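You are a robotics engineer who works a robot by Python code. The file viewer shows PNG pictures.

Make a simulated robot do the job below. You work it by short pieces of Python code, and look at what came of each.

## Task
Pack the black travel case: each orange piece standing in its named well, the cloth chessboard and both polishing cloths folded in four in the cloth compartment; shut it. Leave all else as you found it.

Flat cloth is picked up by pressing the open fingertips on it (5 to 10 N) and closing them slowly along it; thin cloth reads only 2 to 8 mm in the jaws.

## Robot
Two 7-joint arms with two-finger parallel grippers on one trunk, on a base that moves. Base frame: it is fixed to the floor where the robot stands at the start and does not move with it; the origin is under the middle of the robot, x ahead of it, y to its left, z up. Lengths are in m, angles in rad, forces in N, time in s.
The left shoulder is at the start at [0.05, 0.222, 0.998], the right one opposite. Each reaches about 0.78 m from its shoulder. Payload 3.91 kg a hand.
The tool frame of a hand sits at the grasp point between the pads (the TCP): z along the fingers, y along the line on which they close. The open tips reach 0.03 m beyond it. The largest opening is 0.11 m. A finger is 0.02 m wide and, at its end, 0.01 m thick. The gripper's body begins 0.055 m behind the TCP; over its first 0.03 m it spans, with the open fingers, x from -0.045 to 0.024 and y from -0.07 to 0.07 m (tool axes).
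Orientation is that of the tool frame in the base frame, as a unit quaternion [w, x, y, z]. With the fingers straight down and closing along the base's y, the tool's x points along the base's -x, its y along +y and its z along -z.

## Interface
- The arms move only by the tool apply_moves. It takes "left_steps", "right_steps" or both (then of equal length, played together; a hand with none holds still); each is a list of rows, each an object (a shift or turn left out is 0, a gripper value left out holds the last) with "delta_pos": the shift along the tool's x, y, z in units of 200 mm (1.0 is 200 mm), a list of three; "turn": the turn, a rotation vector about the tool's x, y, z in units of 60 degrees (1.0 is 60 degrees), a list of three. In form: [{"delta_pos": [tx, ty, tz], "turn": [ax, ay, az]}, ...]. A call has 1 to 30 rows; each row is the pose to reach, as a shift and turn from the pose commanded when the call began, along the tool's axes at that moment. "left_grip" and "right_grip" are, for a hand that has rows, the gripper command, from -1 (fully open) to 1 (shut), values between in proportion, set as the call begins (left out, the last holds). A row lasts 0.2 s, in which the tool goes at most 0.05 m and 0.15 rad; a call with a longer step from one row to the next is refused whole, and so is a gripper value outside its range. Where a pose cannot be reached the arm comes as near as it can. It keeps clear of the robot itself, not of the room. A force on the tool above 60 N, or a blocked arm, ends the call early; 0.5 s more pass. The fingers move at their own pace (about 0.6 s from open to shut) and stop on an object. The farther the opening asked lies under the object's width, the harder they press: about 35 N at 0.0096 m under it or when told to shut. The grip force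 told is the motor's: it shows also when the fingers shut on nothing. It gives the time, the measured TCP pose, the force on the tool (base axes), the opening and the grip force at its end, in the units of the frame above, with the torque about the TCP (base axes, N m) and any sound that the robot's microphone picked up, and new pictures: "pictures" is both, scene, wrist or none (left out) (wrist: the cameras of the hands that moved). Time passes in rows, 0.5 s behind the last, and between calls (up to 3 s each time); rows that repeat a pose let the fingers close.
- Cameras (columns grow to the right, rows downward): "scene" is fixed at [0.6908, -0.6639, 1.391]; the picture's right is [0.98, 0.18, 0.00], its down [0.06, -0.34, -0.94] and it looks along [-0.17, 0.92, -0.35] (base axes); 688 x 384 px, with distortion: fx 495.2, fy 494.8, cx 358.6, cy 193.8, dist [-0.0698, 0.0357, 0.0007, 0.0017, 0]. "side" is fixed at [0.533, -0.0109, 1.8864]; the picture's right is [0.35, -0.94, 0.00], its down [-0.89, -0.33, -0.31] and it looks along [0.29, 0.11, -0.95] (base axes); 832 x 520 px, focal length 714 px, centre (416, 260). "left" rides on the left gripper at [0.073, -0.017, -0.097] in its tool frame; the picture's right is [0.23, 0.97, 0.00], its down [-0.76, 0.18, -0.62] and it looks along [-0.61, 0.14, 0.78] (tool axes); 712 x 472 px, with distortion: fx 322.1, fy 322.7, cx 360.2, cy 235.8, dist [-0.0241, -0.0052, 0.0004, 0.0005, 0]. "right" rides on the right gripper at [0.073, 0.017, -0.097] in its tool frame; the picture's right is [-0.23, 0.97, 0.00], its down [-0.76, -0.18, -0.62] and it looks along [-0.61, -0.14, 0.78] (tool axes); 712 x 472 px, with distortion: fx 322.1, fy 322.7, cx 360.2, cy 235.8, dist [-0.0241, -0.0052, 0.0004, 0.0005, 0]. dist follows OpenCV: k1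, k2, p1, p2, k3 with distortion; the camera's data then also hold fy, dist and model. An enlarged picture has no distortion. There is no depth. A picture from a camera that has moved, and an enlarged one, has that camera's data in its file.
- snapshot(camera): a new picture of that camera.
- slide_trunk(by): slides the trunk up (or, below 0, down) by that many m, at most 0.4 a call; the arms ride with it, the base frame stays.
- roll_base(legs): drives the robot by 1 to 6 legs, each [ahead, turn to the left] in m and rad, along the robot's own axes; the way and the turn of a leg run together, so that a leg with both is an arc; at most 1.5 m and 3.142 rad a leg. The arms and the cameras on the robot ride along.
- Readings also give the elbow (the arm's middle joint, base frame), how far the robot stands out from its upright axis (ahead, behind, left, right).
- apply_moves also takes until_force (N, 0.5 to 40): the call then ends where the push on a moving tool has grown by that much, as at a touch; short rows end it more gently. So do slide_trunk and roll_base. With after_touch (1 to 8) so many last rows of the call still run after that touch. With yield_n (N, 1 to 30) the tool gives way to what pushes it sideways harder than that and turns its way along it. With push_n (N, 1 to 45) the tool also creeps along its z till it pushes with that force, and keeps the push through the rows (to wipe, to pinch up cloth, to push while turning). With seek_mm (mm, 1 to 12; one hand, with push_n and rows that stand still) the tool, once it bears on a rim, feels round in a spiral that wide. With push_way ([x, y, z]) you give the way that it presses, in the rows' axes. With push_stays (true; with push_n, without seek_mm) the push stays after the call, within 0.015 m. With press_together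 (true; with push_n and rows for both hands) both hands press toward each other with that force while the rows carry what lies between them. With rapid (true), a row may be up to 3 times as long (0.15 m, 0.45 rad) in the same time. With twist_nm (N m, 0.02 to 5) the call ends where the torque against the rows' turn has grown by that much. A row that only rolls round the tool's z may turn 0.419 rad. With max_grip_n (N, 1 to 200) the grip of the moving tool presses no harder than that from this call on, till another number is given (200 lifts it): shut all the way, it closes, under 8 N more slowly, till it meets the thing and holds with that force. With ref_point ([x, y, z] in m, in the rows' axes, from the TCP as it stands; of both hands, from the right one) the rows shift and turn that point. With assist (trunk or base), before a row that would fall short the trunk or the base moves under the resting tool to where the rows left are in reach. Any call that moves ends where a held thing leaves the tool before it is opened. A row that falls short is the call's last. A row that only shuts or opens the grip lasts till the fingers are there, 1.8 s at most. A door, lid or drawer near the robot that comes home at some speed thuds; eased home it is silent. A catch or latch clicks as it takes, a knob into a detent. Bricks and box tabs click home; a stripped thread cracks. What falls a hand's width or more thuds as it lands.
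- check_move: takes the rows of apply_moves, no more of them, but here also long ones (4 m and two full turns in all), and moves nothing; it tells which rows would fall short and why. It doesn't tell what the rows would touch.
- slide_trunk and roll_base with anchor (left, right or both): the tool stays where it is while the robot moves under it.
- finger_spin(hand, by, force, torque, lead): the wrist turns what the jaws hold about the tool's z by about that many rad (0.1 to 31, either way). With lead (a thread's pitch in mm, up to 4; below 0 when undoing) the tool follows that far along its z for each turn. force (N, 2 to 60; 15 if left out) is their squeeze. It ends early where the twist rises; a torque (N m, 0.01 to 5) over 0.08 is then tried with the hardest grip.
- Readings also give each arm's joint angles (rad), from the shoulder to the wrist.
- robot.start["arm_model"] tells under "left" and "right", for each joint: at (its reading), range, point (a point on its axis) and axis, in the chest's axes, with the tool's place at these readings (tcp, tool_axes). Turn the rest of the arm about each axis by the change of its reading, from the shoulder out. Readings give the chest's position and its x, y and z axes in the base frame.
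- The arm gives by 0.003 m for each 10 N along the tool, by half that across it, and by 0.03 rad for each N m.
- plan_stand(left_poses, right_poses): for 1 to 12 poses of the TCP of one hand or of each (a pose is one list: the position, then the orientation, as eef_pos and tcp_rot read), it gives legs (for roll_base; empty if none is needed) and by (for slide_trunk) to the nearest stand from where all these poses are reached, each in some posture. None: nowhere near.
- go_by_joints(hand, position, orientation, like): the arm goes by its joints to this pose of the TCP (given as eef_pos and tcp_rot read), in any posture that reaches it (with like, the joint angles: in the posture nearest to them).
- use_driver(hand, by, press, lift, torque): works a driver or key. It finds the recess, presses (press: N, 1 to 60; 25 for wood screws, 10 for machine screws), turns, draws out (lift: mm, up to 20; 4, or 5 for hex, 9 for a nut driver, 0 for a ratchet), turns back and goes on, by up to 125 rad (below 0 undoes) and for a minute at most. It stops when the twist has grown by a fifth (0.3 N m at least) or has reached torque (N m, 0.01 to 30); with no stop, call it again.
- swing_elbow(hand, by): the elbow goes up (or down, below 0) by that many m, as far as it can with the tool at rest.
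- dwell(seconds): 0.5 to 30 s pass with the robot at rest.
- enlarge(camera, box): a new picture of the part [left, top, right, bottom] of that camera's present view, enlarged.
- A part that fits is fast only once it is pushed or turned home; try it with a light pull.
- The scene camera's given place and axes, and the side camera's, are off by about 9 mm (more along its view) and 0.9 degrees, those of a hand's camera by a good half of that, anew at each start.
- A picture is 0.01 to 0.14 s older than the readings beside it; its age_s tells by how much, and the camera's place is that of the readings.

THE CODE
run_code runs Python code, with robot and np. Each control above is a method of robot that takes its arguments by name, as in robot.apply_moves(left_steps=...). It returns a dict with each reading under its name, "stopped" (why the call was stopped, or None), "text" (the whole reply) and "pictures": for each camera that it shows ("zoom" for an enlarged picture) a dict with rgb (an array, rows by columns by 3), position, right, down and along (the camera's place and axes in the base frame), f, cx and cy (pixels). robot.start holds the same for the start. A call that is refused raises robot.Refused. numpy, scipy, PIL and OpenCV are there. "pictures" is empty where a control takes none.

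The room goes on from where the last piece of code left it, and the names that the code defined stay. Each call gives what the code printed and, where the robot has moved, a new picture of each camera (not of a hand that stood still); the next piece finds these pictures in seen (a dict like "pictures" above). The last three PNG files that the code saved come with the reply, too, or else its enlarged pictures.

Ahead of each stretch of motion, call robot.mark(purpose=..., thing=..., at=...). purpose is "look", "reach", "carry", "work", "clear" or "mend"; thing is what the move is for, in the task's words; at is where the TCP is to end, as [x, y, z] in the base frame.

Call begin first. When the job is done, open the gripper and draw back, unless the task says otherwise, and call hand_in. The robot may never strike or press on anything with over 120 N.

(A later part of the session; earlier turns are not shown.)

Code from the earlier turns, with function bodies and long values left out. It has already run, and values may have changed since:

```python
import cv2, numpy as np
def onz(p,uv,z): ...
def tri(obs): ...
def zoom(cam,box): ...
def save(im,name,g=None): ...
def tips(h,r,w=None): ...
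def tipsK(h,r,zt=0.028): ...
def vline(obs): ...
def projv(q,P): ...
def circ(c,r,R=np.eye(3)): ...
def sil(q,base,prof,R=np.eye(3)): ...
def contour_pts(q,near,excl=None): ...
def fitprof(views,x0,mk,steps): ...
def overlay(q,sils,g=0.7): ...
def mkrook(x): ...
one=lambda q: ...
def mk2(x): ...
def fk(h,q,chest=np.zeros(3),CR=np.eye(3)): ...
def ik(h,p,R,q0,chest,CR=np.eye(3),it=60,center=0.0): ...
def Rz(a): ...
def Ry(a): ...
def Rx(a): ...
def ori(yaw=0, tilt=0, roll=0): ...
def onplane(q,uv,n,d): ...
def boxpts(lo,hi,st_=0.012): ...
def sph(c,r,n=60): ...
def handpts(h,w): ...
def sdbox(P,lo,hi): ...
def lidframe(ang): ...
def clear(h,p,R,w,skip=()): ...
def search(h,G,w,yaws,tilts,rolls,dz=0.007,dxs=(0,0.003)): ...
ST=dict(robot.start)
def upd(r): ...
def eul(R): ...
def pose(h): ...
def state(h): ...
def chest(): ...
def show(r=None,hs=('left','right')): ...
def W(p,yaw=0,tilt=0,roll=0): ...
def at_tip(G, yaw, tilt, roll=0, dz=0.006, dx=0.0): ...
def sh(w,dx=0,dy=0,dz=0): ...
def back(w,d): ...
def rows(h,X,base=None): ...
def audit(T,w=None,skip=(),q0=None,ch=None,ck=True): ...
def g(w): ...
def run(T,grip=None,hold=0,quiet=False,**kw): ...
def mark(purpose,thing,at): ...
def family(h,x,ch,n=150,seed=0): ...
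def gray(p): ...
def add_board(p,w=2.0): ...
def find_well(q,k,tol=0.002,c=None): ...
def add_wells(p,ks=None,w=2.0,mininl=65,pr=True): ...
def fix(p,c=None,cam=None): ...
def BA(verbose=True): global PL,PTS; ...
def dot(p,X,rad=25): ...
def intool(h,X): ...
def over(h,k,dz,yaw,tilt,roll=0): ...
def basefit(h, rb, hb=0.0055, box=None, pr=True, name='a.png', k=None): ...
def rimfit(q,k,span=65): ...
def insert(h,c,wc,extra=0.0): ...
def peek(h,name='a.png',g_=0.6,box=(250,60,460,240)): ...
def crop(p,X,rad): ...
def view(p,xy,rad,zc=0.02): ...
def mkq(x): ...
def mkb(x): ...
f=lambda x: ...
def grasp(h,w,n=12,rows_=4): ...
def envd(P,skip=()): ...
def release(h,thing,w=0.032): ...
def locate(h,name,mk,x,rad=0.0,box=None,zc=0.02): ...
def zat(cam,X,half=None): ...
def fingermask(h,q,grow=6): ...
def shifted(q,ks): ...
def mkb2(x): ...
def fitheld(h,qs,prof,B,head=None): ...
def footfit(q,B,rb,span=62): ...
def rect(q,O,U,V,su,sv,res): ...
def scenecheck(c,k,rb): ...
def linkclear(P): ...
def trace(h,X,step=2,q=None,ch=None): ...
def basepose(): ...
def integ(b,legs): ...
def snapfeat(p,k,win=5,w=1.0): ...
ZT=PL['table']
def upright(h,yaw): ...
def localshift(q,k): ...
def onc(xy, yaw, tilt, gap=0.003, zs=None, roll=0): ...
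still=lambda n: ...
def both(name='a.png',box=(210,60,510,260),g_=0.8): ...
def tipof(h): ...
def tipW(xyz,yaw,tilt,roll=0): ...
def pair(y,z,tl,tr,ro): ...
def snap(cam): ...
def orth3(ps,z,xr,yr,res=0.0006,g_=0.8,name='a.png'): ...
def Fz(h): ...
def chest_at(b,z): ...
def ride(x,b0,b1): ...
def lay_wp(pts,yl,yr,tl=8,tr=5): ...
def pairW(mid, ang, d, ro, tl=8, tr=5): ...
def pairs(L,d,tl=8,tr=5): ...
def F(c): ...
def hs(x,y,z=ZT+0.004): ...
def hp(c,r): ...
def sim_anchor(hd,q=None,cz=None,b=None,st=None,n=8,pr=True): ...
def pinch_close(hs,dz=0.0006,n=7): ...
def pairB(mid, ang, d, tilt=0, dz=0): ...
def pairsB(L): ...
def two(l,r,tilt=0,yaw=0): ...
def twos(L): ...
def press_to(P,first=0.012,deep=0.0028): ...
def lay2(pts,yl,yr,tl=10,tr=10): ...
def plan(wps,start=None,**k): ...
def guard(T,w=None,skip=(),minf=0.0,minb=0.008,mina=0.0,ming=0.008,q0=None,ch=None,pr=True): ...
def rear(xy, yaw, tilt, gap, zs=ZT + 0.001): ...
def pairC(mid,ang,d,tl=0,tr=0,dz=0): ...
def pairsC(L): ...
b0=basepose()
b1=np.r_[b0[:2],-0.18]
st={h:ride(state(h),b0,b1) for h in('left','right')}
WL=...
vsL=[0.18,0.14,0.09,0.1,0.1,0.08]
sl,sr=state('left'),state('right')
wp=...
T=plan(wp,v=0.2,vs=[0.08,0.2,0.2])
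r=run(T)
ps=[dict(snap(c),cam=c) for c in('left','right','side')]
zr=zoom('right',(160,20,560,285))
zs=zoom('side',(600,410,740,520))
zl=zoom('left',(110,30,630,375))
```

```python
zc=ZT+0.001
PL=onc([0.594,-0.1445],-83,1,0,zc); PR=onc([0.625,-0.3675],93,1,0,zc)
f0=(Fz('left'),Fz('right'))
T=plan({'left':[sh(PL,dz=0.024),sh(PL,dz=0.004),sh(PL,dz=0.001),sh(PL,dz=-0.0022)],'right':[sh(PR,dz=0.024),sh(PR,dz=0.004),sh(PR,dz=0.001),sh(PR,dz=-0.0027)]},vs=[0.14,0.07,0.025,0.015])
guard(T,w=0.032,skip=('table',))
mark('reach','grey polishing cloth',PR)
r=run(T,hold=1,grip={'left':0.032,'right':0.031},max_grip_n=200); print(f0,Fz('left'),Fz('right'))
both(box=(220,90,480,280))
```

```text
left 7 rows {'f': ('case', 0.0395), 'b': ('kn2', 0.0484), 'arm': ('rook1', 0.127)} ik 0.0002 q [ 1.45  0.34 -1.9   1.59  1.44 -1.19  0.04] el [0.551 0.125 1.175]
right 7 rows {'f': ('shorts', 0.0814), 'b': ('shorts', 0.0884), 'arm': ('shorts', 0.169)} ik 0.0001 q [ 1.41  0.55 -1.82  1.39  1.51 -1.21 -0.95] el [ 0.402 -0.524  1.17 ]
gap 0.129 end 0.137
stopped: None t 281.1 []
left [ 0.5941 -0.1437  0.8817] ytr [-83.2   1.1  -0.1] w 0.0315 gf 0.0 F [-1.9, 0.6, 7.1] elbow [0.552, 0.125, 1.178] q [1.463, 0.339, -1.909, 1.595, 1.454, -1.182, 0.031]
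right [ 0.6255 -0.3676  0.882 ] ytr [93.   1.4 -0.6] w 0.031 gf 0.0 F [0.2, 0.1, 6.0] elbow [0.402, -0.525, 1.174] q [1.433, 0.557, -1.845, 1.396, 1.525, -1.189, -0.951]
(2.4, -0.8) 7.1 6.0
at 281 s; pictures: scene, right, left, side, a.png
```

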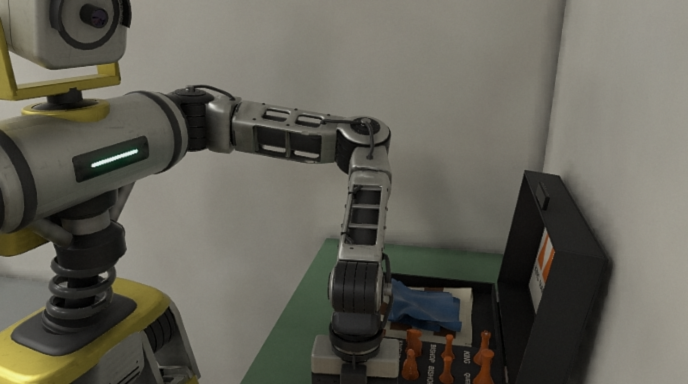

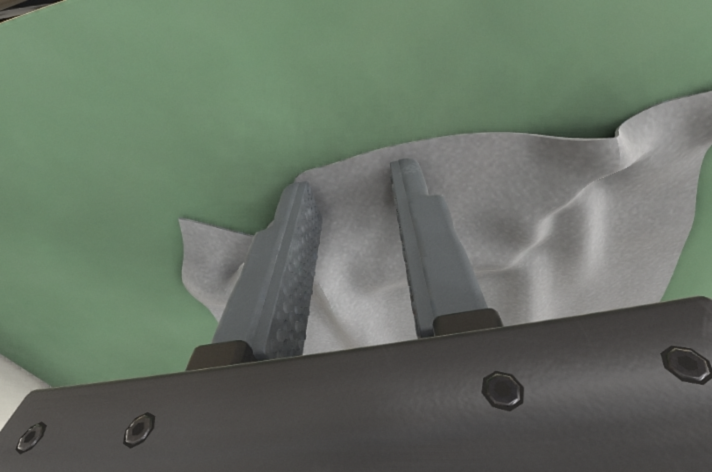

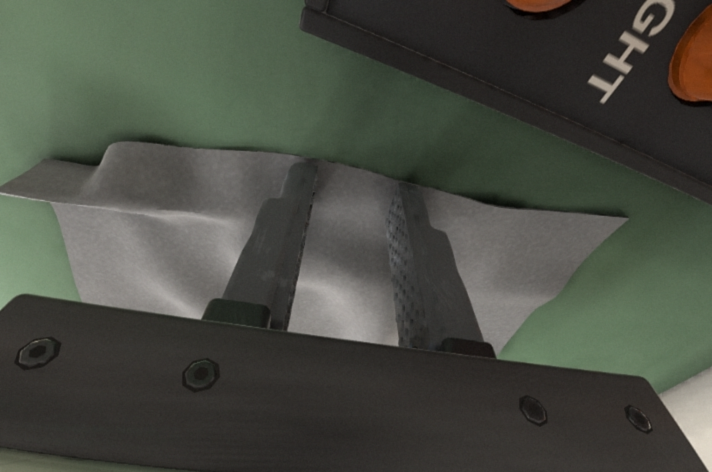

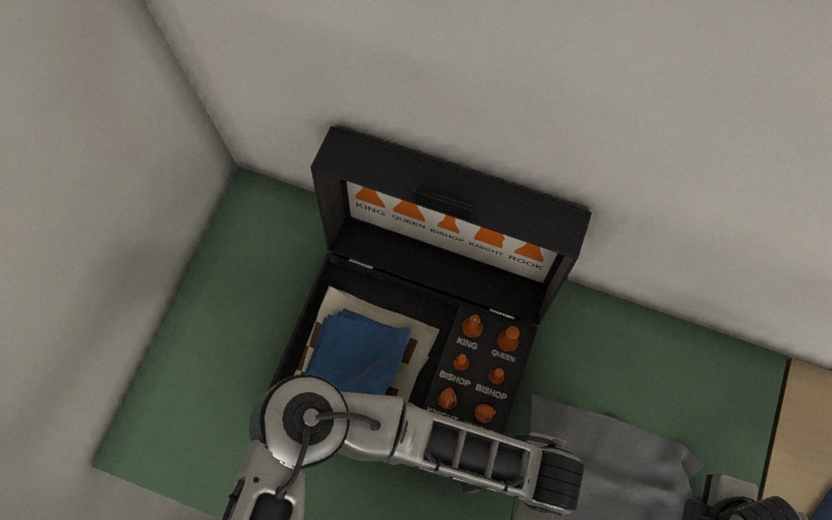

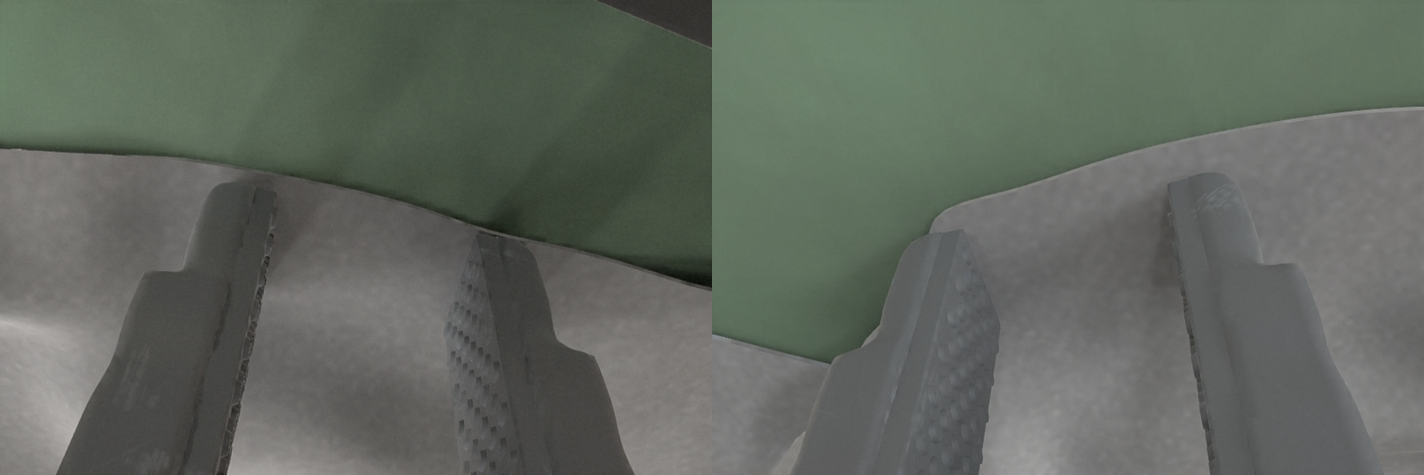

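```python
mark('work','grey polishing cloth',PR)
r=pinch_close(('left','right'),{'left':0.0005,'right':0.0003},6)
both(box=(220,90,480,280))
if all(0.0012<ST[h+'_grip_width']<0.006 for h in('left','right')):
    T=plan({'left':[tipW([0.597,-0.144,0.89],-85,3),tipW([0.628,-0.15,0.96],-88,8),tipW([0.665,-0.155,1.02],-90,10,8)],
            'right':[tipW([0.626,-0.371,0.89],93,3),tipW([0.642,-0.38,0.96],91,8),tipW([0.665,-0.386,1.02],90,10,-8)]},vs=[0.08,0.12,0.14])
    guard(T,w=0.003,skip=('table',)); mark('work','grey polishing cloth',T['right'][-1]); r=run(T,hold=1)
    zl=zoom('left',(260,20,460,220)); zr=zoom('right',(260,25,460,225))
    save(np.hstack([zl['rgb'],zr['rgb']]),'b.png',0.7)
```

```text
stopped: None t 283.5 []
left [ 0.5943 -0.1442  0.8818] ytr [-82.9   1.3  -0.1] w 0.0019 gf 21.5 F [-1.6, -1.0, 9.7] elbow [0.552, 0.125, 1.177] q [1.461, 0.34, -1.908, 1.597, 1.45, -1.18, 0.038]
right [ 0.6263 -0.3667  0.882 ] ytr [92.9  1.2 -0.4] w 0.0018 gf 21.6 F [-1.4, -0.6, 6.6] elbow [0.403, -0.524, 1.174] q [1.433, 0.552, -1.843, 1.391, 1.525, -1.194, -0.949]
left 9 rows {'f': ('case', 0.0424), 'b': ('kn2', 0.0527), 'arm': ('rook1', 0.139)} ik 0.0002 q [ 1.71  0.45 -1.72  1.6   1.6  -1.28 -0.24] el [0.547 0.156 1.252]
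right 9 rows {'f': ('shorts', 0.0815), 'b': ('shorts', 0.0974), 'arm': ('shorts', 0.181)} ik 0.0001 q [ 1.66  0.69 -1.67  1.42  1.73 -1.34 -1.06] el [ 0.378 -0.554  1.235]
gap 0.14 end 0.17
stopped: None t 285.7 []
left [ 0.6617 -0.1513  1.0415] ytr [-90.1   9.7   7.9] w 0.0019 gf 22.0 F [-0.7, -0.6, 0.9] elbow [0.548, 0.155, 1.251] q [1.712, 0.443, -1.719, 1.597, 1.602, -1.283, -0.239]
right [ 0.661  -0.391   1.0406] ytr [90.1 10.2 -7.6] w 0.0018 gf 22.4 F [-1.7, 1.4, -1.0] elbow [0.3781, -0.554, 1.233] q [1.653, 0.689, -1.662, 1.417, 1.728, -1.339, -1.059]
at 286 s; pictures: scene, right, left, side, a.png, b.png
```

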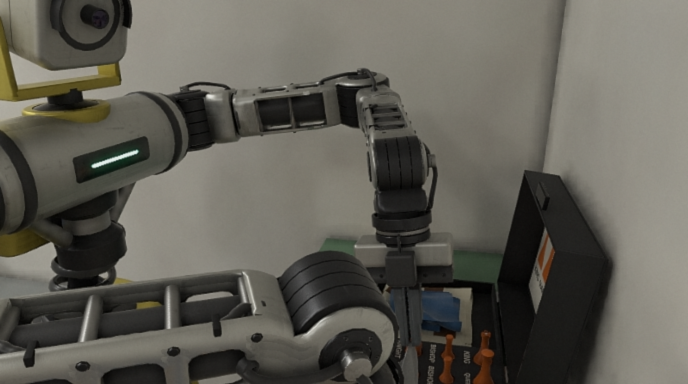

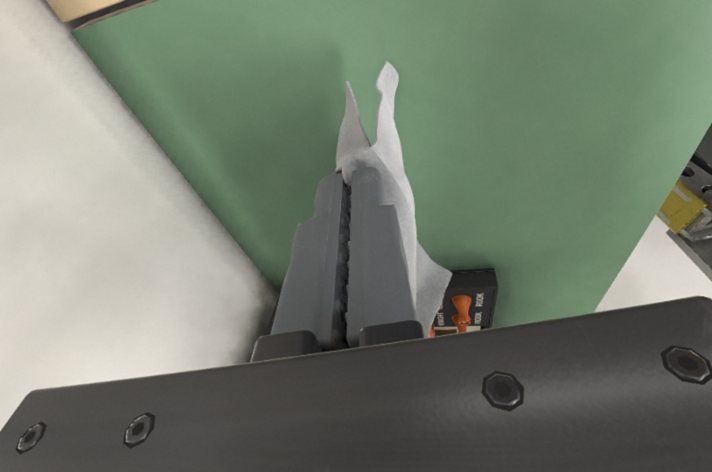

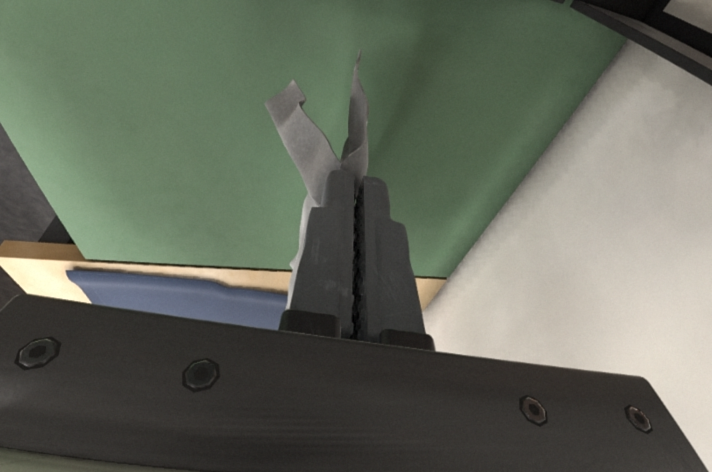

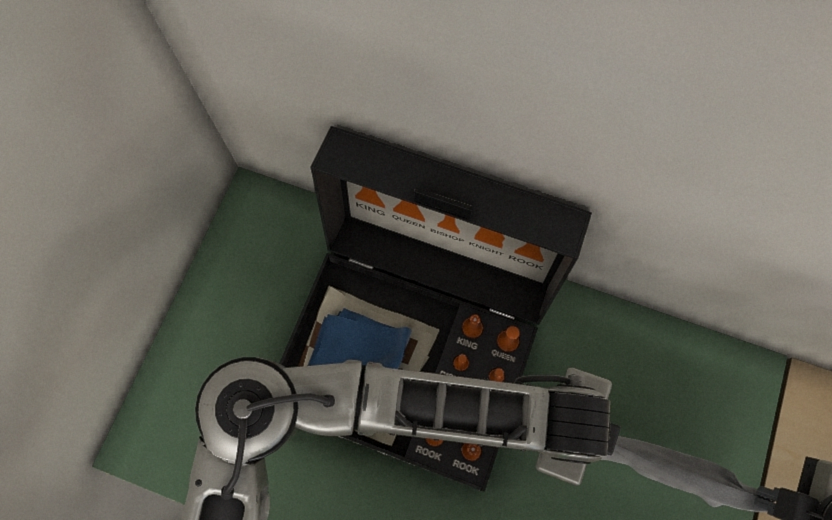

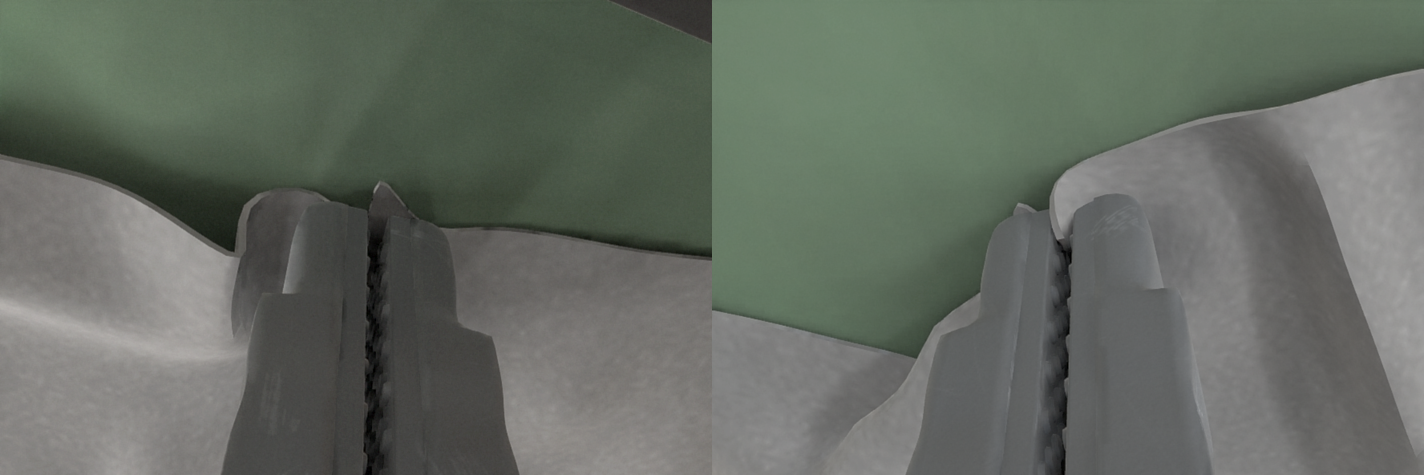

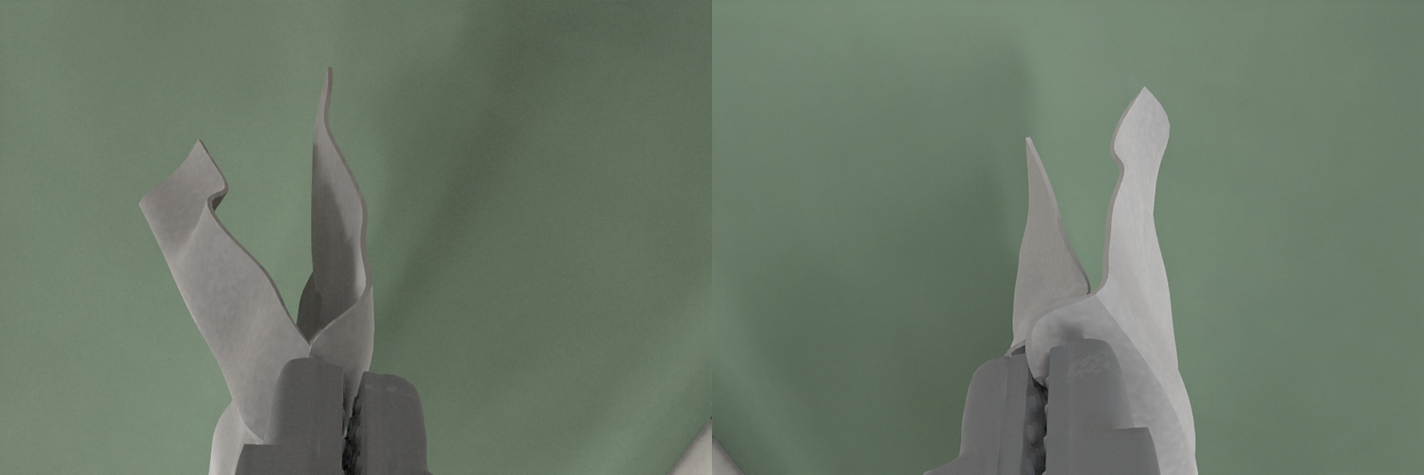

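```python
L,Rr=F('left'),F('right'); print(tipof('left'),tipof('right'))
print('near-left ridge end',tri([(L,(265,103)),(Rr,(451,273))]))
for zz in (0.89,0.90,0.91): print(zz,'nl',onz(L,(294,80),zz).round(3),'fl',onz(L,(360,50),zz).round(3),'nr',onz(Rr,(387,61),zz).round(3),'fr',onz(Rr,(348,81),zz).round(3))
```

```text
[ 0.6649 -0.1553  1.0181] [ 0.6641 -0.3868  1.0172]
near-left ridge end (array([ 0.6218, -0.1751,  0.9141]), [0.0013, 0.0013])
0.89 nl [ 0.637 -0.168  0.89 ] fl [ 0.677 -0.141  0.89 ] nr [ 0.656 -0.386  0.89 ] fr [ 0.684 -0.378  0.89 ]
0.9 nl [ 0.637 -0.164  0.9  ] fl [ 0.675 -0.138  0.9  ] nr [ 0.655 -0.39   0.9  ] fr [ 0.682 -0.382  0.9  ]
0.91 nl [ 0.637 -0.159  0.91 ] fl [ 0.673 -0.135  0.91 ] nr [ 0.654 -0.393  0.91 ] fr [ 0.679 -0.386  0.91 ]
at 286 s; pictures: none, as the robot has not moved
```

```python
T=plan(lay2([(0.674,0.99,15),(0.667,0.968,20),(0.628,0.956,25),(0.585,0.932,28),(0.532,0.886,30),(0.493,0.867,30)],-0.1555,-0.3870),v=0.09)
guard(T,w=0.016,minf=-0.0005)
mark('work','grey polishing cloth',T['right'][-1]); r=run(T)
both(box=(130,60,580,330))
```

```text
left 16 rows {'f': ('table', 0.0016), 'b': ('table', 0.0495), 'arm': ('table', 0.154)} ik 0.0 q [ 1.39  0.24 -2.09  2.2   0.56 -1.47  0.77] el [0.549 0.099 1.152]
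right 16 rows {'f': ('table', 0.0016), 'b': ('shorts', 0.0448), 'arm': ('shorts', 0.133)} ik 0.0 q [ 1.23  1.25 -1.89  2.27  0.58 -0.76 -0.39] el [ 0.224 -0.629  1.171]
gap 0.17 end 0.171
stopped: None t 291.0 []
left [ 0.481  -0.1511  0.8869] ytr [-89.9  10.3  30. ] w 0.0019 gf 21.3 F [0.3, -1.1, 2.4] elbow [0.547, 0.102, 1.147] q [1.363, 0.255, -2.079, 2.194, 0.543, -1.477, 0.752]
right [ 0.4818 -0.3909  0.8863] ytr [ 90.   10.2 -30. ] w 0.0018 gf 21.3 F [-0.2, 1.1, 0.5] elbow [0.223, -0.628, 1.169] q [1.183, 1.246, -1.848, 2.26, 0.583, -0.763, -0.401]
at 291 s; pictures: scene, right, left, side, a.png
```

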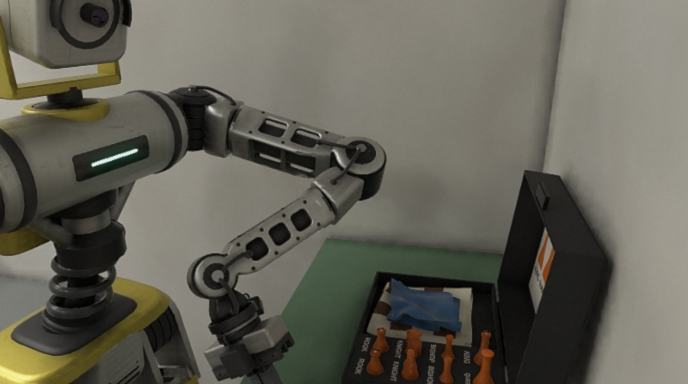

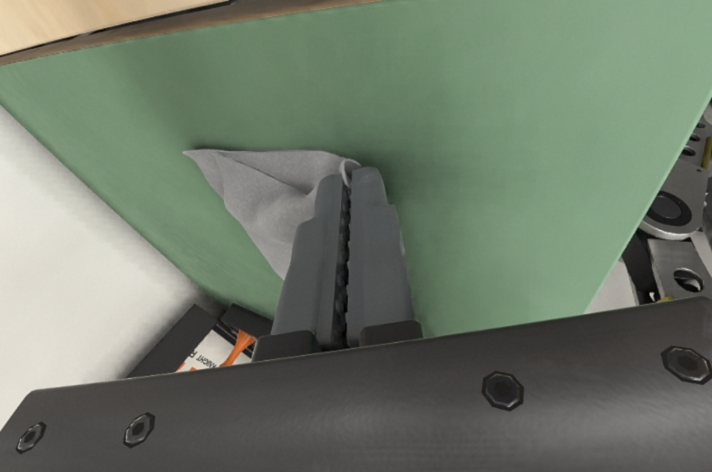

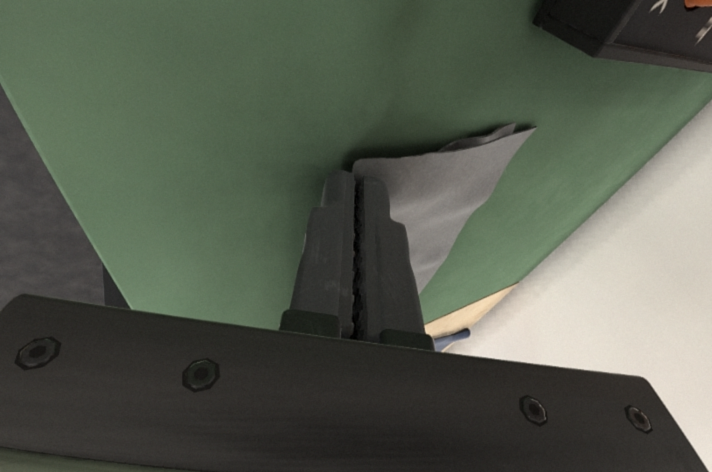

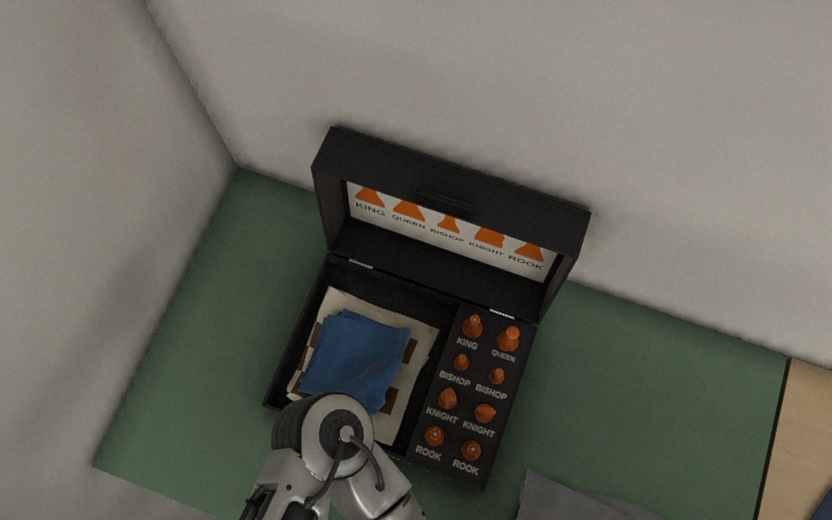

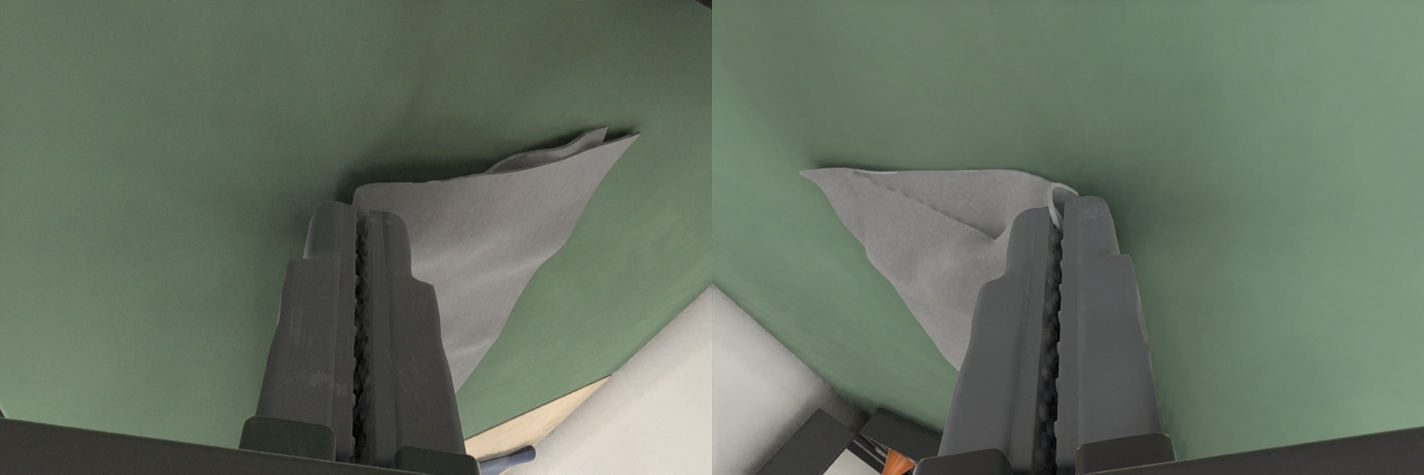

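```python
sl,sr=state('left'),state('right')
wp={'left':[back(sl,0.022),W([0.487,-0.155,0.95],-98,8,15),W([0.575,-0.19,0.962],-140,8,3),W([0.622,-0.268,0.94],-180,10,0)],
    'right':[back(sr,0.022),W([0.472,-0.388,0.95],82,8,-15),W([0.472,-0.35,0.962],40,6,-3),W([0.485,-0.274,0.94],0,5,0)]}
T=plan(wp,v=0.2,vs=[0.08,0.16,0.2,0.2]); guard(T,w=0.036,skip=('table',))
mark('reach','grey polishing cloth',T['right'][-1])
r=run({h:np.array([state(h)]) for h in('left','right')},grip={'left':0.018,'right':0.018},max_grip_n=200,quiet=True)
r=run(T)
ps=[dict(snap(c),cam=c) for c in('left','right')]
orth3(ps,ZT+0.002,(0.44,0.66),(-0.43,-0.11),0.00045,0.6)
zl2=zoom('left',(80,30,620,330)); zl2['cam']='left'; save(zl2['rgb'],'c.png',0.6)
```

```text
left 17 rows {'f': ('case', 0.0728), 'b': ('case', 0.1097), 'arm': ('table', 0.163)} ik 0.0001 q [ 1.47 -0.13 -1.75  0.87  1.76 -1.44 -1.98] el [ 0.532 -0.013  1.182]
right 17 rows {'f': ('shorts', 0.0571), 'b': ('shorts', 0.0477), 'arm': ('shorts', 0.14)} ik 0.0001 q [ 1.33  0.66 -1.64  2.15  1.21 -1.47  1.33] el [ 0.378 -0.547  1.157]
gap 0.062 end 0.063
stopped: None t 295.7 []
left [ 0.6215 -0.268   0.9404] ytr [-179.8   10.    -0.2] w 0.018 gf 0.1 F [-2.0, 1.5, 2.8] elbow [0.531, -0.013, 1.181] q [1.449, -0.129, -1.728, 0.864, 1.731, -1.454, -1.97]
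right [ 0.4859 -0.2742  0.9404] ytr [-0.1  4.7  0. ] w 0.0178 gf 0.1 F [0.0, 0.8, 2.1] elbow [0.38, -0.546, 1.164] q [1.354, 0.656, -1.672, 2.14, 1.22, -1.449, 1.328]
at 296 s; pictures: scene, right, left, side, a.png, c.png
```

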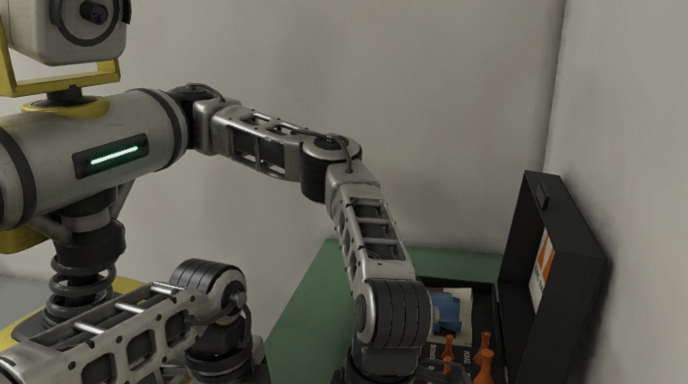

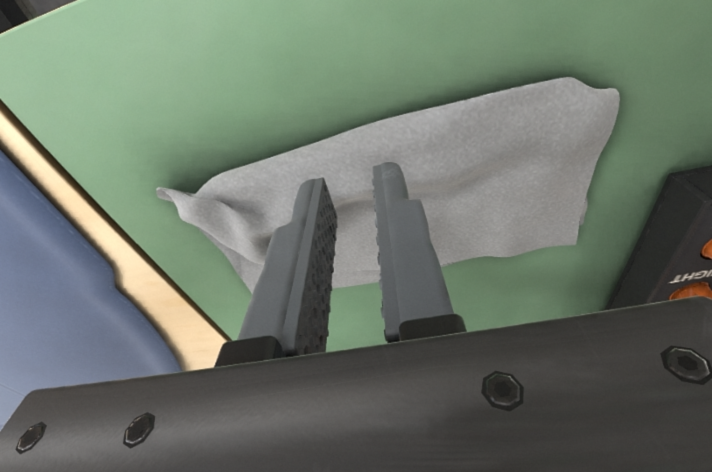

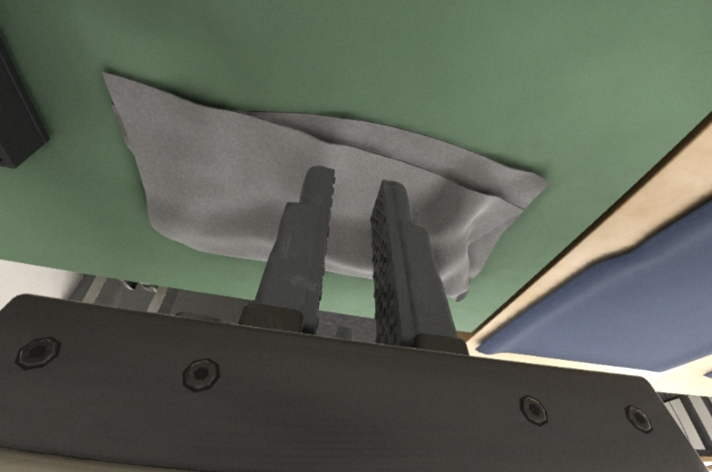

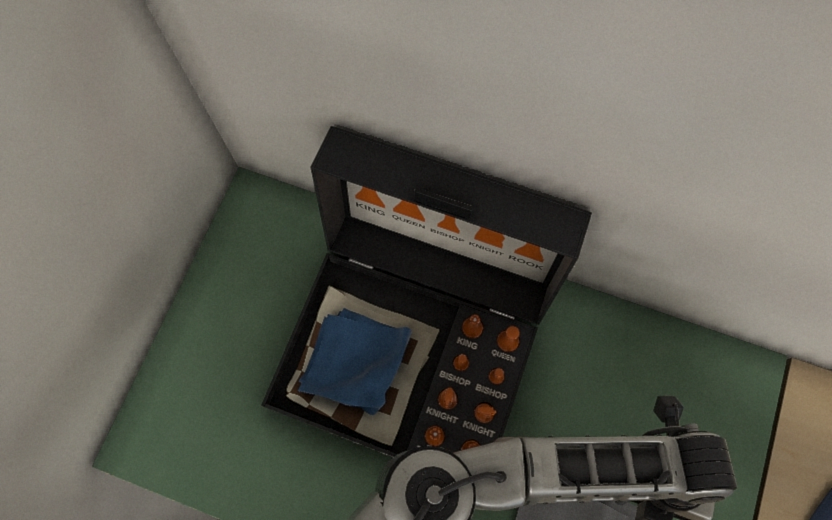

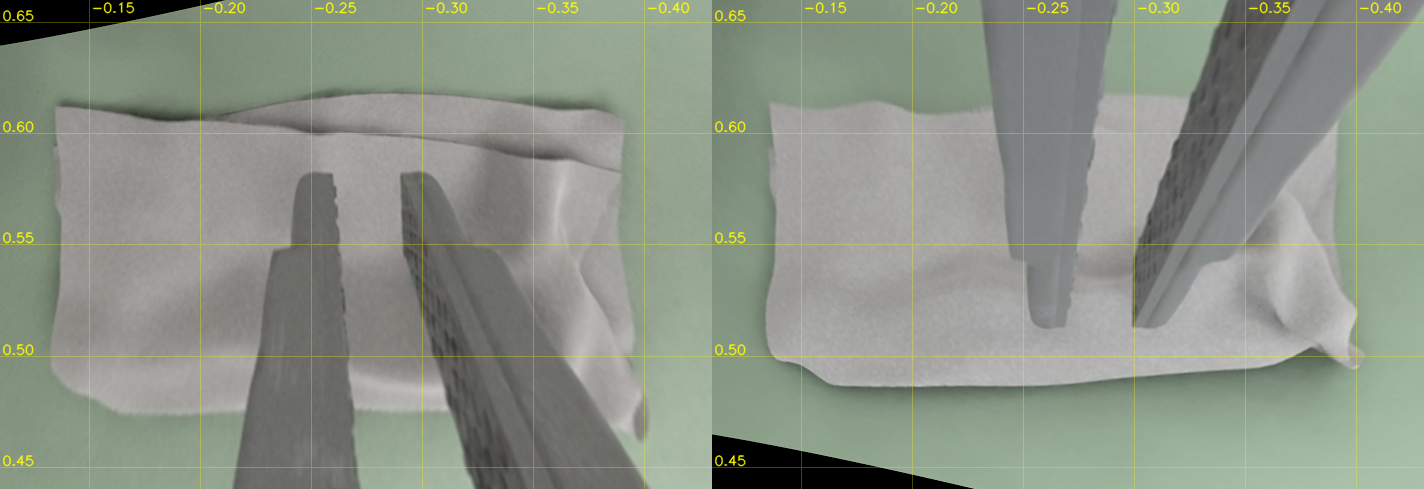

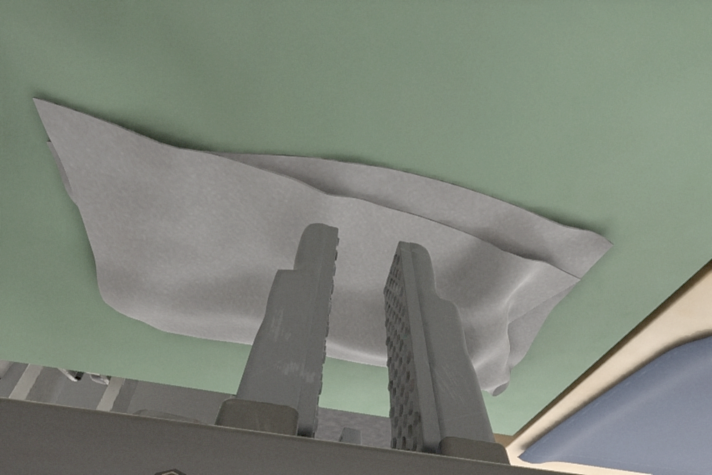

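```python
PL=rear([0.6075,-0.263],-180,11,0.0,ZT+0.001); PR=onc([0.4965,-0.264],0,2,0,ZT+0.002)
f0=(Fz('left'),Fz('right'))
T=plan({'left':[sh(PL,dx=0.002,dz=0.024),sh(PL,dz=0.004),sh(PL,dz=0.001),sh(PL,dz=-0.0022)],'right':[sh(PR,dz=0.026),sh(PR,dz=0.004),sh(PR,dz=0.001),sh(PR,dz=-0.0034)]},vs=[0.12,0.07,0.025,0.015])
guard(T,w=0.036,skip=('table',))
mark('reach','grey polishing cloth',PR)
r=run(T,hold=1,grip={'left':0.036,'right':0.036},max_grip_n=200); print(f0,Fz('left'),Fz('right'),ST['left_torque'])
both(box=(220,90,480,280))
```

```text
left 6 rows {'f': ('case', 0.1393), 'b': ('case', 0.1205), 'arm': ('rook1', 0.162)} ik 0.0002 q [ 1.34 -0.13 -1.78  0.86  1.69 -1.36 -1.98] el [ 0.525 -0.012  1.148]
right 6 rows {'f': ('case', 0.1511), 'b': ('case', 0.1317), 'arm': ('table', 0.174)} ik 0.0002 q [ 1.25  0.57 -1.74  1.97  1.15 -1.36  1.28] el [ 0.388 -0.527  1.134]
gap 0.034 end 0.034
stopped: None t 297.1 []
left [ 0.6061 -0.2634  0.8828] ytr [179.7  10.7   0. ] w 0.0358 gf 0.0 F [-1.0, 2.0, 11.7] elbow [0.525, -0.012, 1.147] q [1.332, -0.131, -1.756, 0.855, 1.667, -1.372, -1.983]
right [ 0.4956 -0.2635  0.882 ] ytr [-0.   1.9  0. ] w 0.0358 gf 0.0 F [-1.3, -1.1, 5.1] elbow [0.388, -0.527, 1.133] q [1.244, 0.574, -1.726, 1.97, 1.15, -1.372, 1.272]
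(2.8, 2.1) 11.7 5.1 [-0.09, -0.05, 0.1]
at 297 s; pictures: scene, right, left, side, a.png
```

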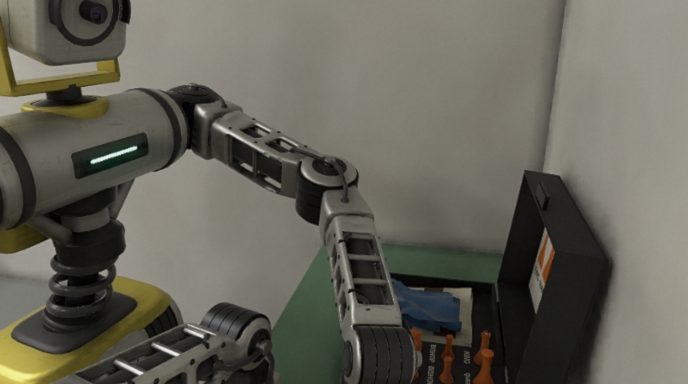

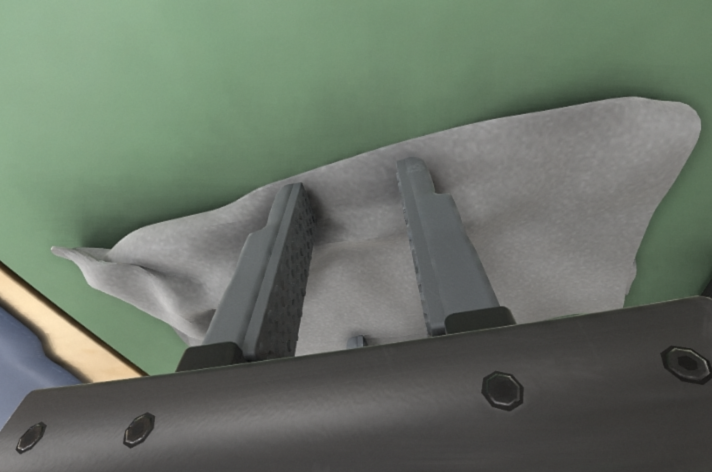

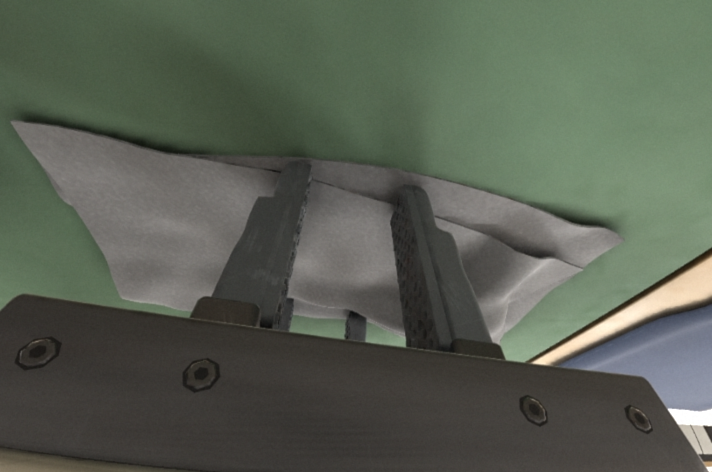

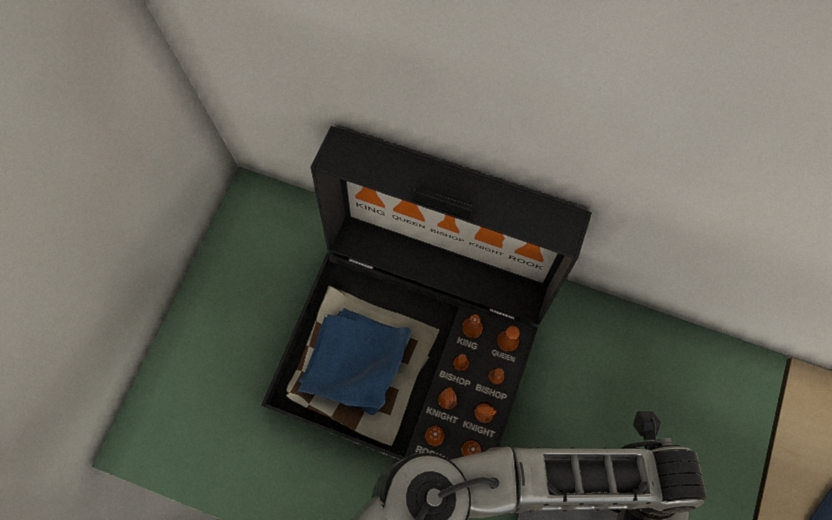

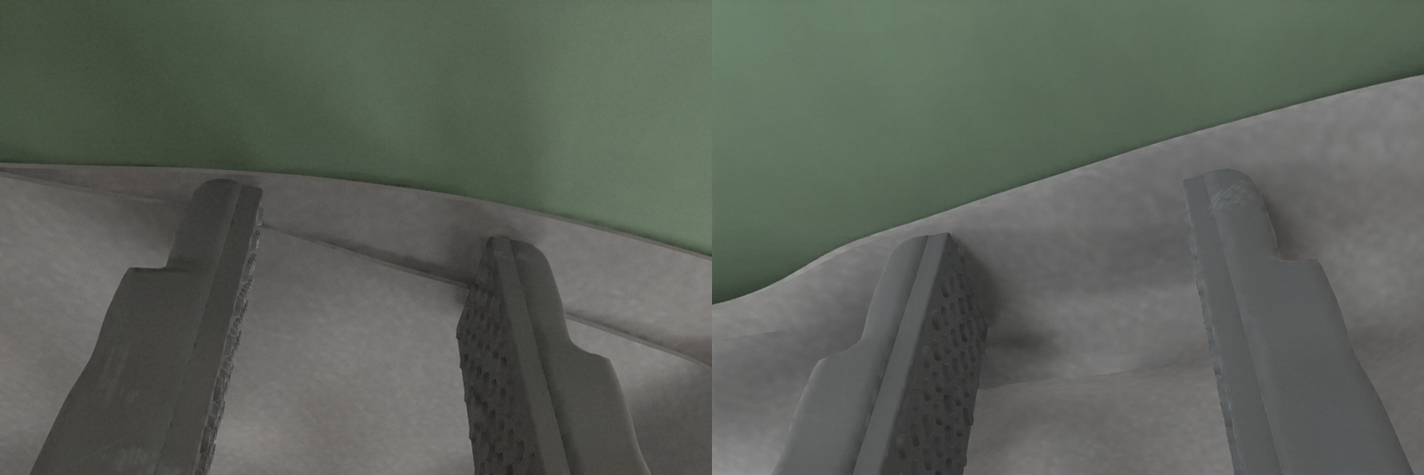

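```python
mark('work','grey polishing cloth',PR)
r=pinch_close(('left','right'),{'left':-0.0004,'right':0.001},7)
both(box=(220,90,480,280))
```

```text
stopped: None t 299.9 []
left [ 0.6055 -0.2636  0.8829] ytr [179.7  10.8   0.4] w 0.0019 gf 21.9 F [-3.7, 1.5, 8.4] elbow [0.525, -0.01, 1.147] q [1.332, -0.126, -1.752, 0.862, 1.667, -1.37, -1.981]
right [ 0.4966 -0.2625  0.8822] ytr [0.  2.4 0.5] w 0.0019 gf 21.6 F [0.8, 0.7, 9.1] elbow [0.387, -0.527, 1.133] q [1.241, 0.578, -1.723, 1.974, 1.143, -1.365, 1.272]
at 300 s; pictures: scene, right, left, side, a.png
```

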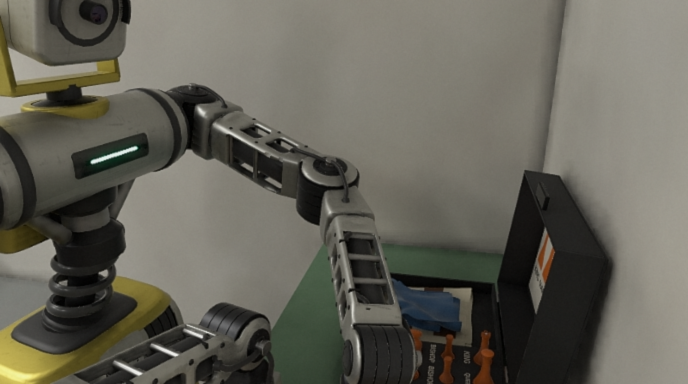

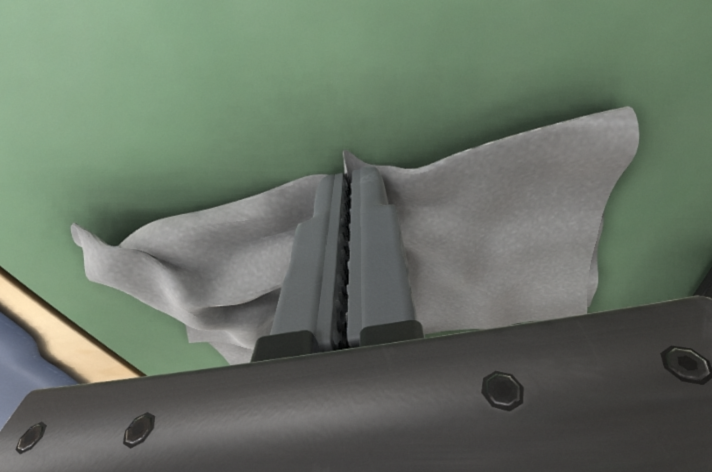

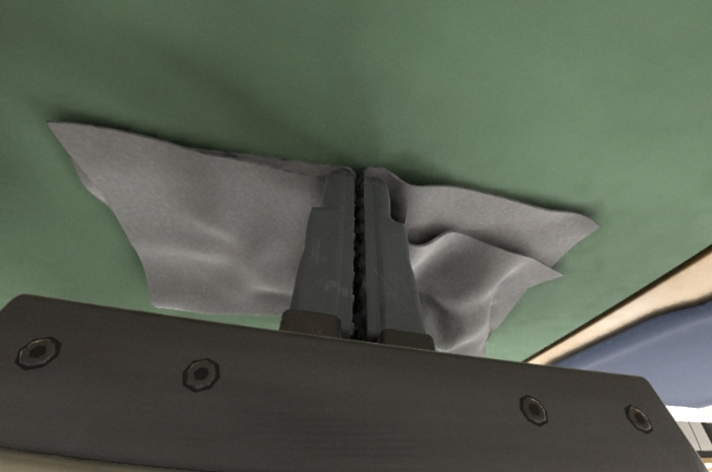

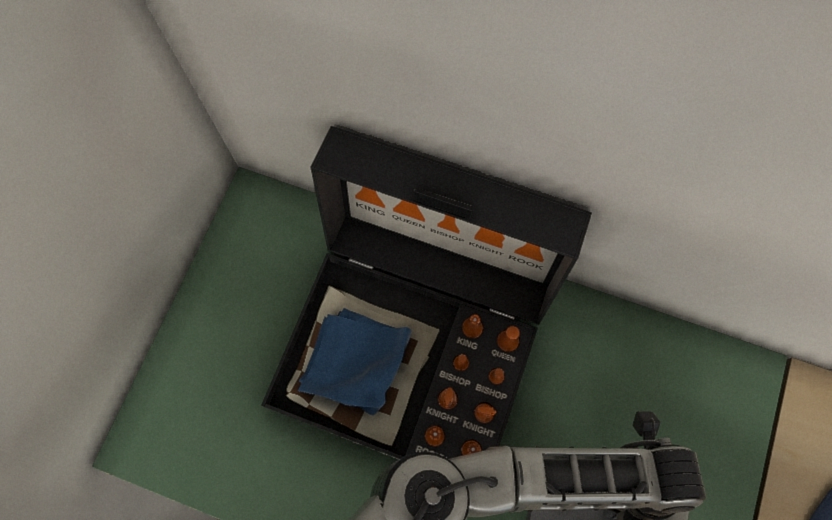

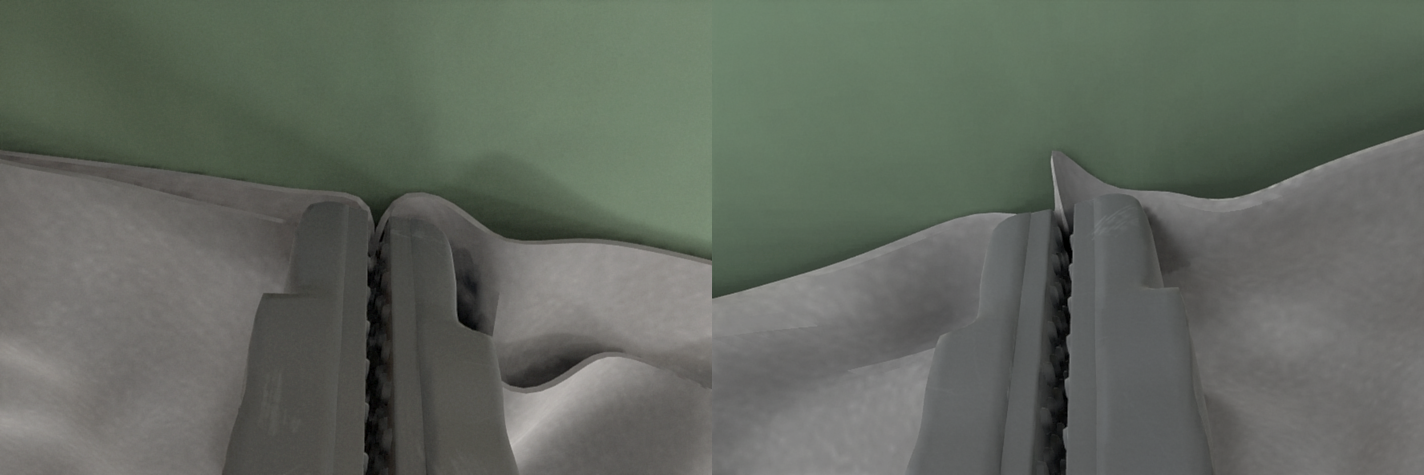

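```python
tl,tr=tipof('left'),tipof('right'); print(tl,tr,np.linalg.norm(tl-tr)); mid=(tl+tr)/2
WP=pairs([([mid[0],mid[1],0.885],0,0),([mid[0]+0.005,mid[1]+0.005,0.97],2,0),([0.57,-0.245,1.045],14,0),([0.585,-0.22,1.097],28,0)],0.103,tl=10,tr=5)
T=plan(WP,vs=[0.06,0.1,0.15,0.16]); guard(T,w=0.004,skip=('table',))
mark('work','grey polishing cloth',T['right'][-1])
r=run(T,hold=1)
zl=zoom('left',(260,20,460,220)); zr=zoom('right',(260,25,460,225))
save(np.hstack([zl['rgb'],zr['rgb']]),'a.png',0.7)
```

```text
[ 0.601  -0.2637  0.8593] [ 0.4976 -0.2623  0.8582] 0.10341763053126944
left 13 rows {'f': ('case', 0.156), 'b': ('case', 0.1264), 'arm': ('rook1', 0.169)} ik 0.0002 q [ 1.75  0.21 -1.55  1.24  1.89 -1.66 -1.4 ] el [0.55  0.085 1.272]
right 13 rows {'f': ('case', 0.1651), 'b': ('case', 0.1374), 'arm': ('table', 0.186)} ik 0.0001 q [ 1.67  0.51 -1.38  1.91  1.68 -1.7   0.74] el [ 0.412 -0.513  1.251]
gap 0.034 end 0.035
stopped: None t 302.9 []
left [ 0.635  -0.1943  1.1193] ytr [-151.9   10.2   -0.1] w 0.0019 gf 21.5 F [-2.3, -0.8, -0.1] elbow [0.549, 0.084, 1.274] q [1.77, 0.202, -1.571, 1.23, 1.918, -1.648, -1.41]
right [ 0.5386 -0.2452  1.1175] ytr [27.7  4.3  0.2] w 0.0019 gf 21.2 F [-1.1, 0.3, 0.2] elbow [0.414, -0.512, 1.248] q [1.679, 0.501, -1.384, 1.897, 1.689, -1.707, 0.74]
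at 303 s; pictures: scene, right, left, side, a.png
```

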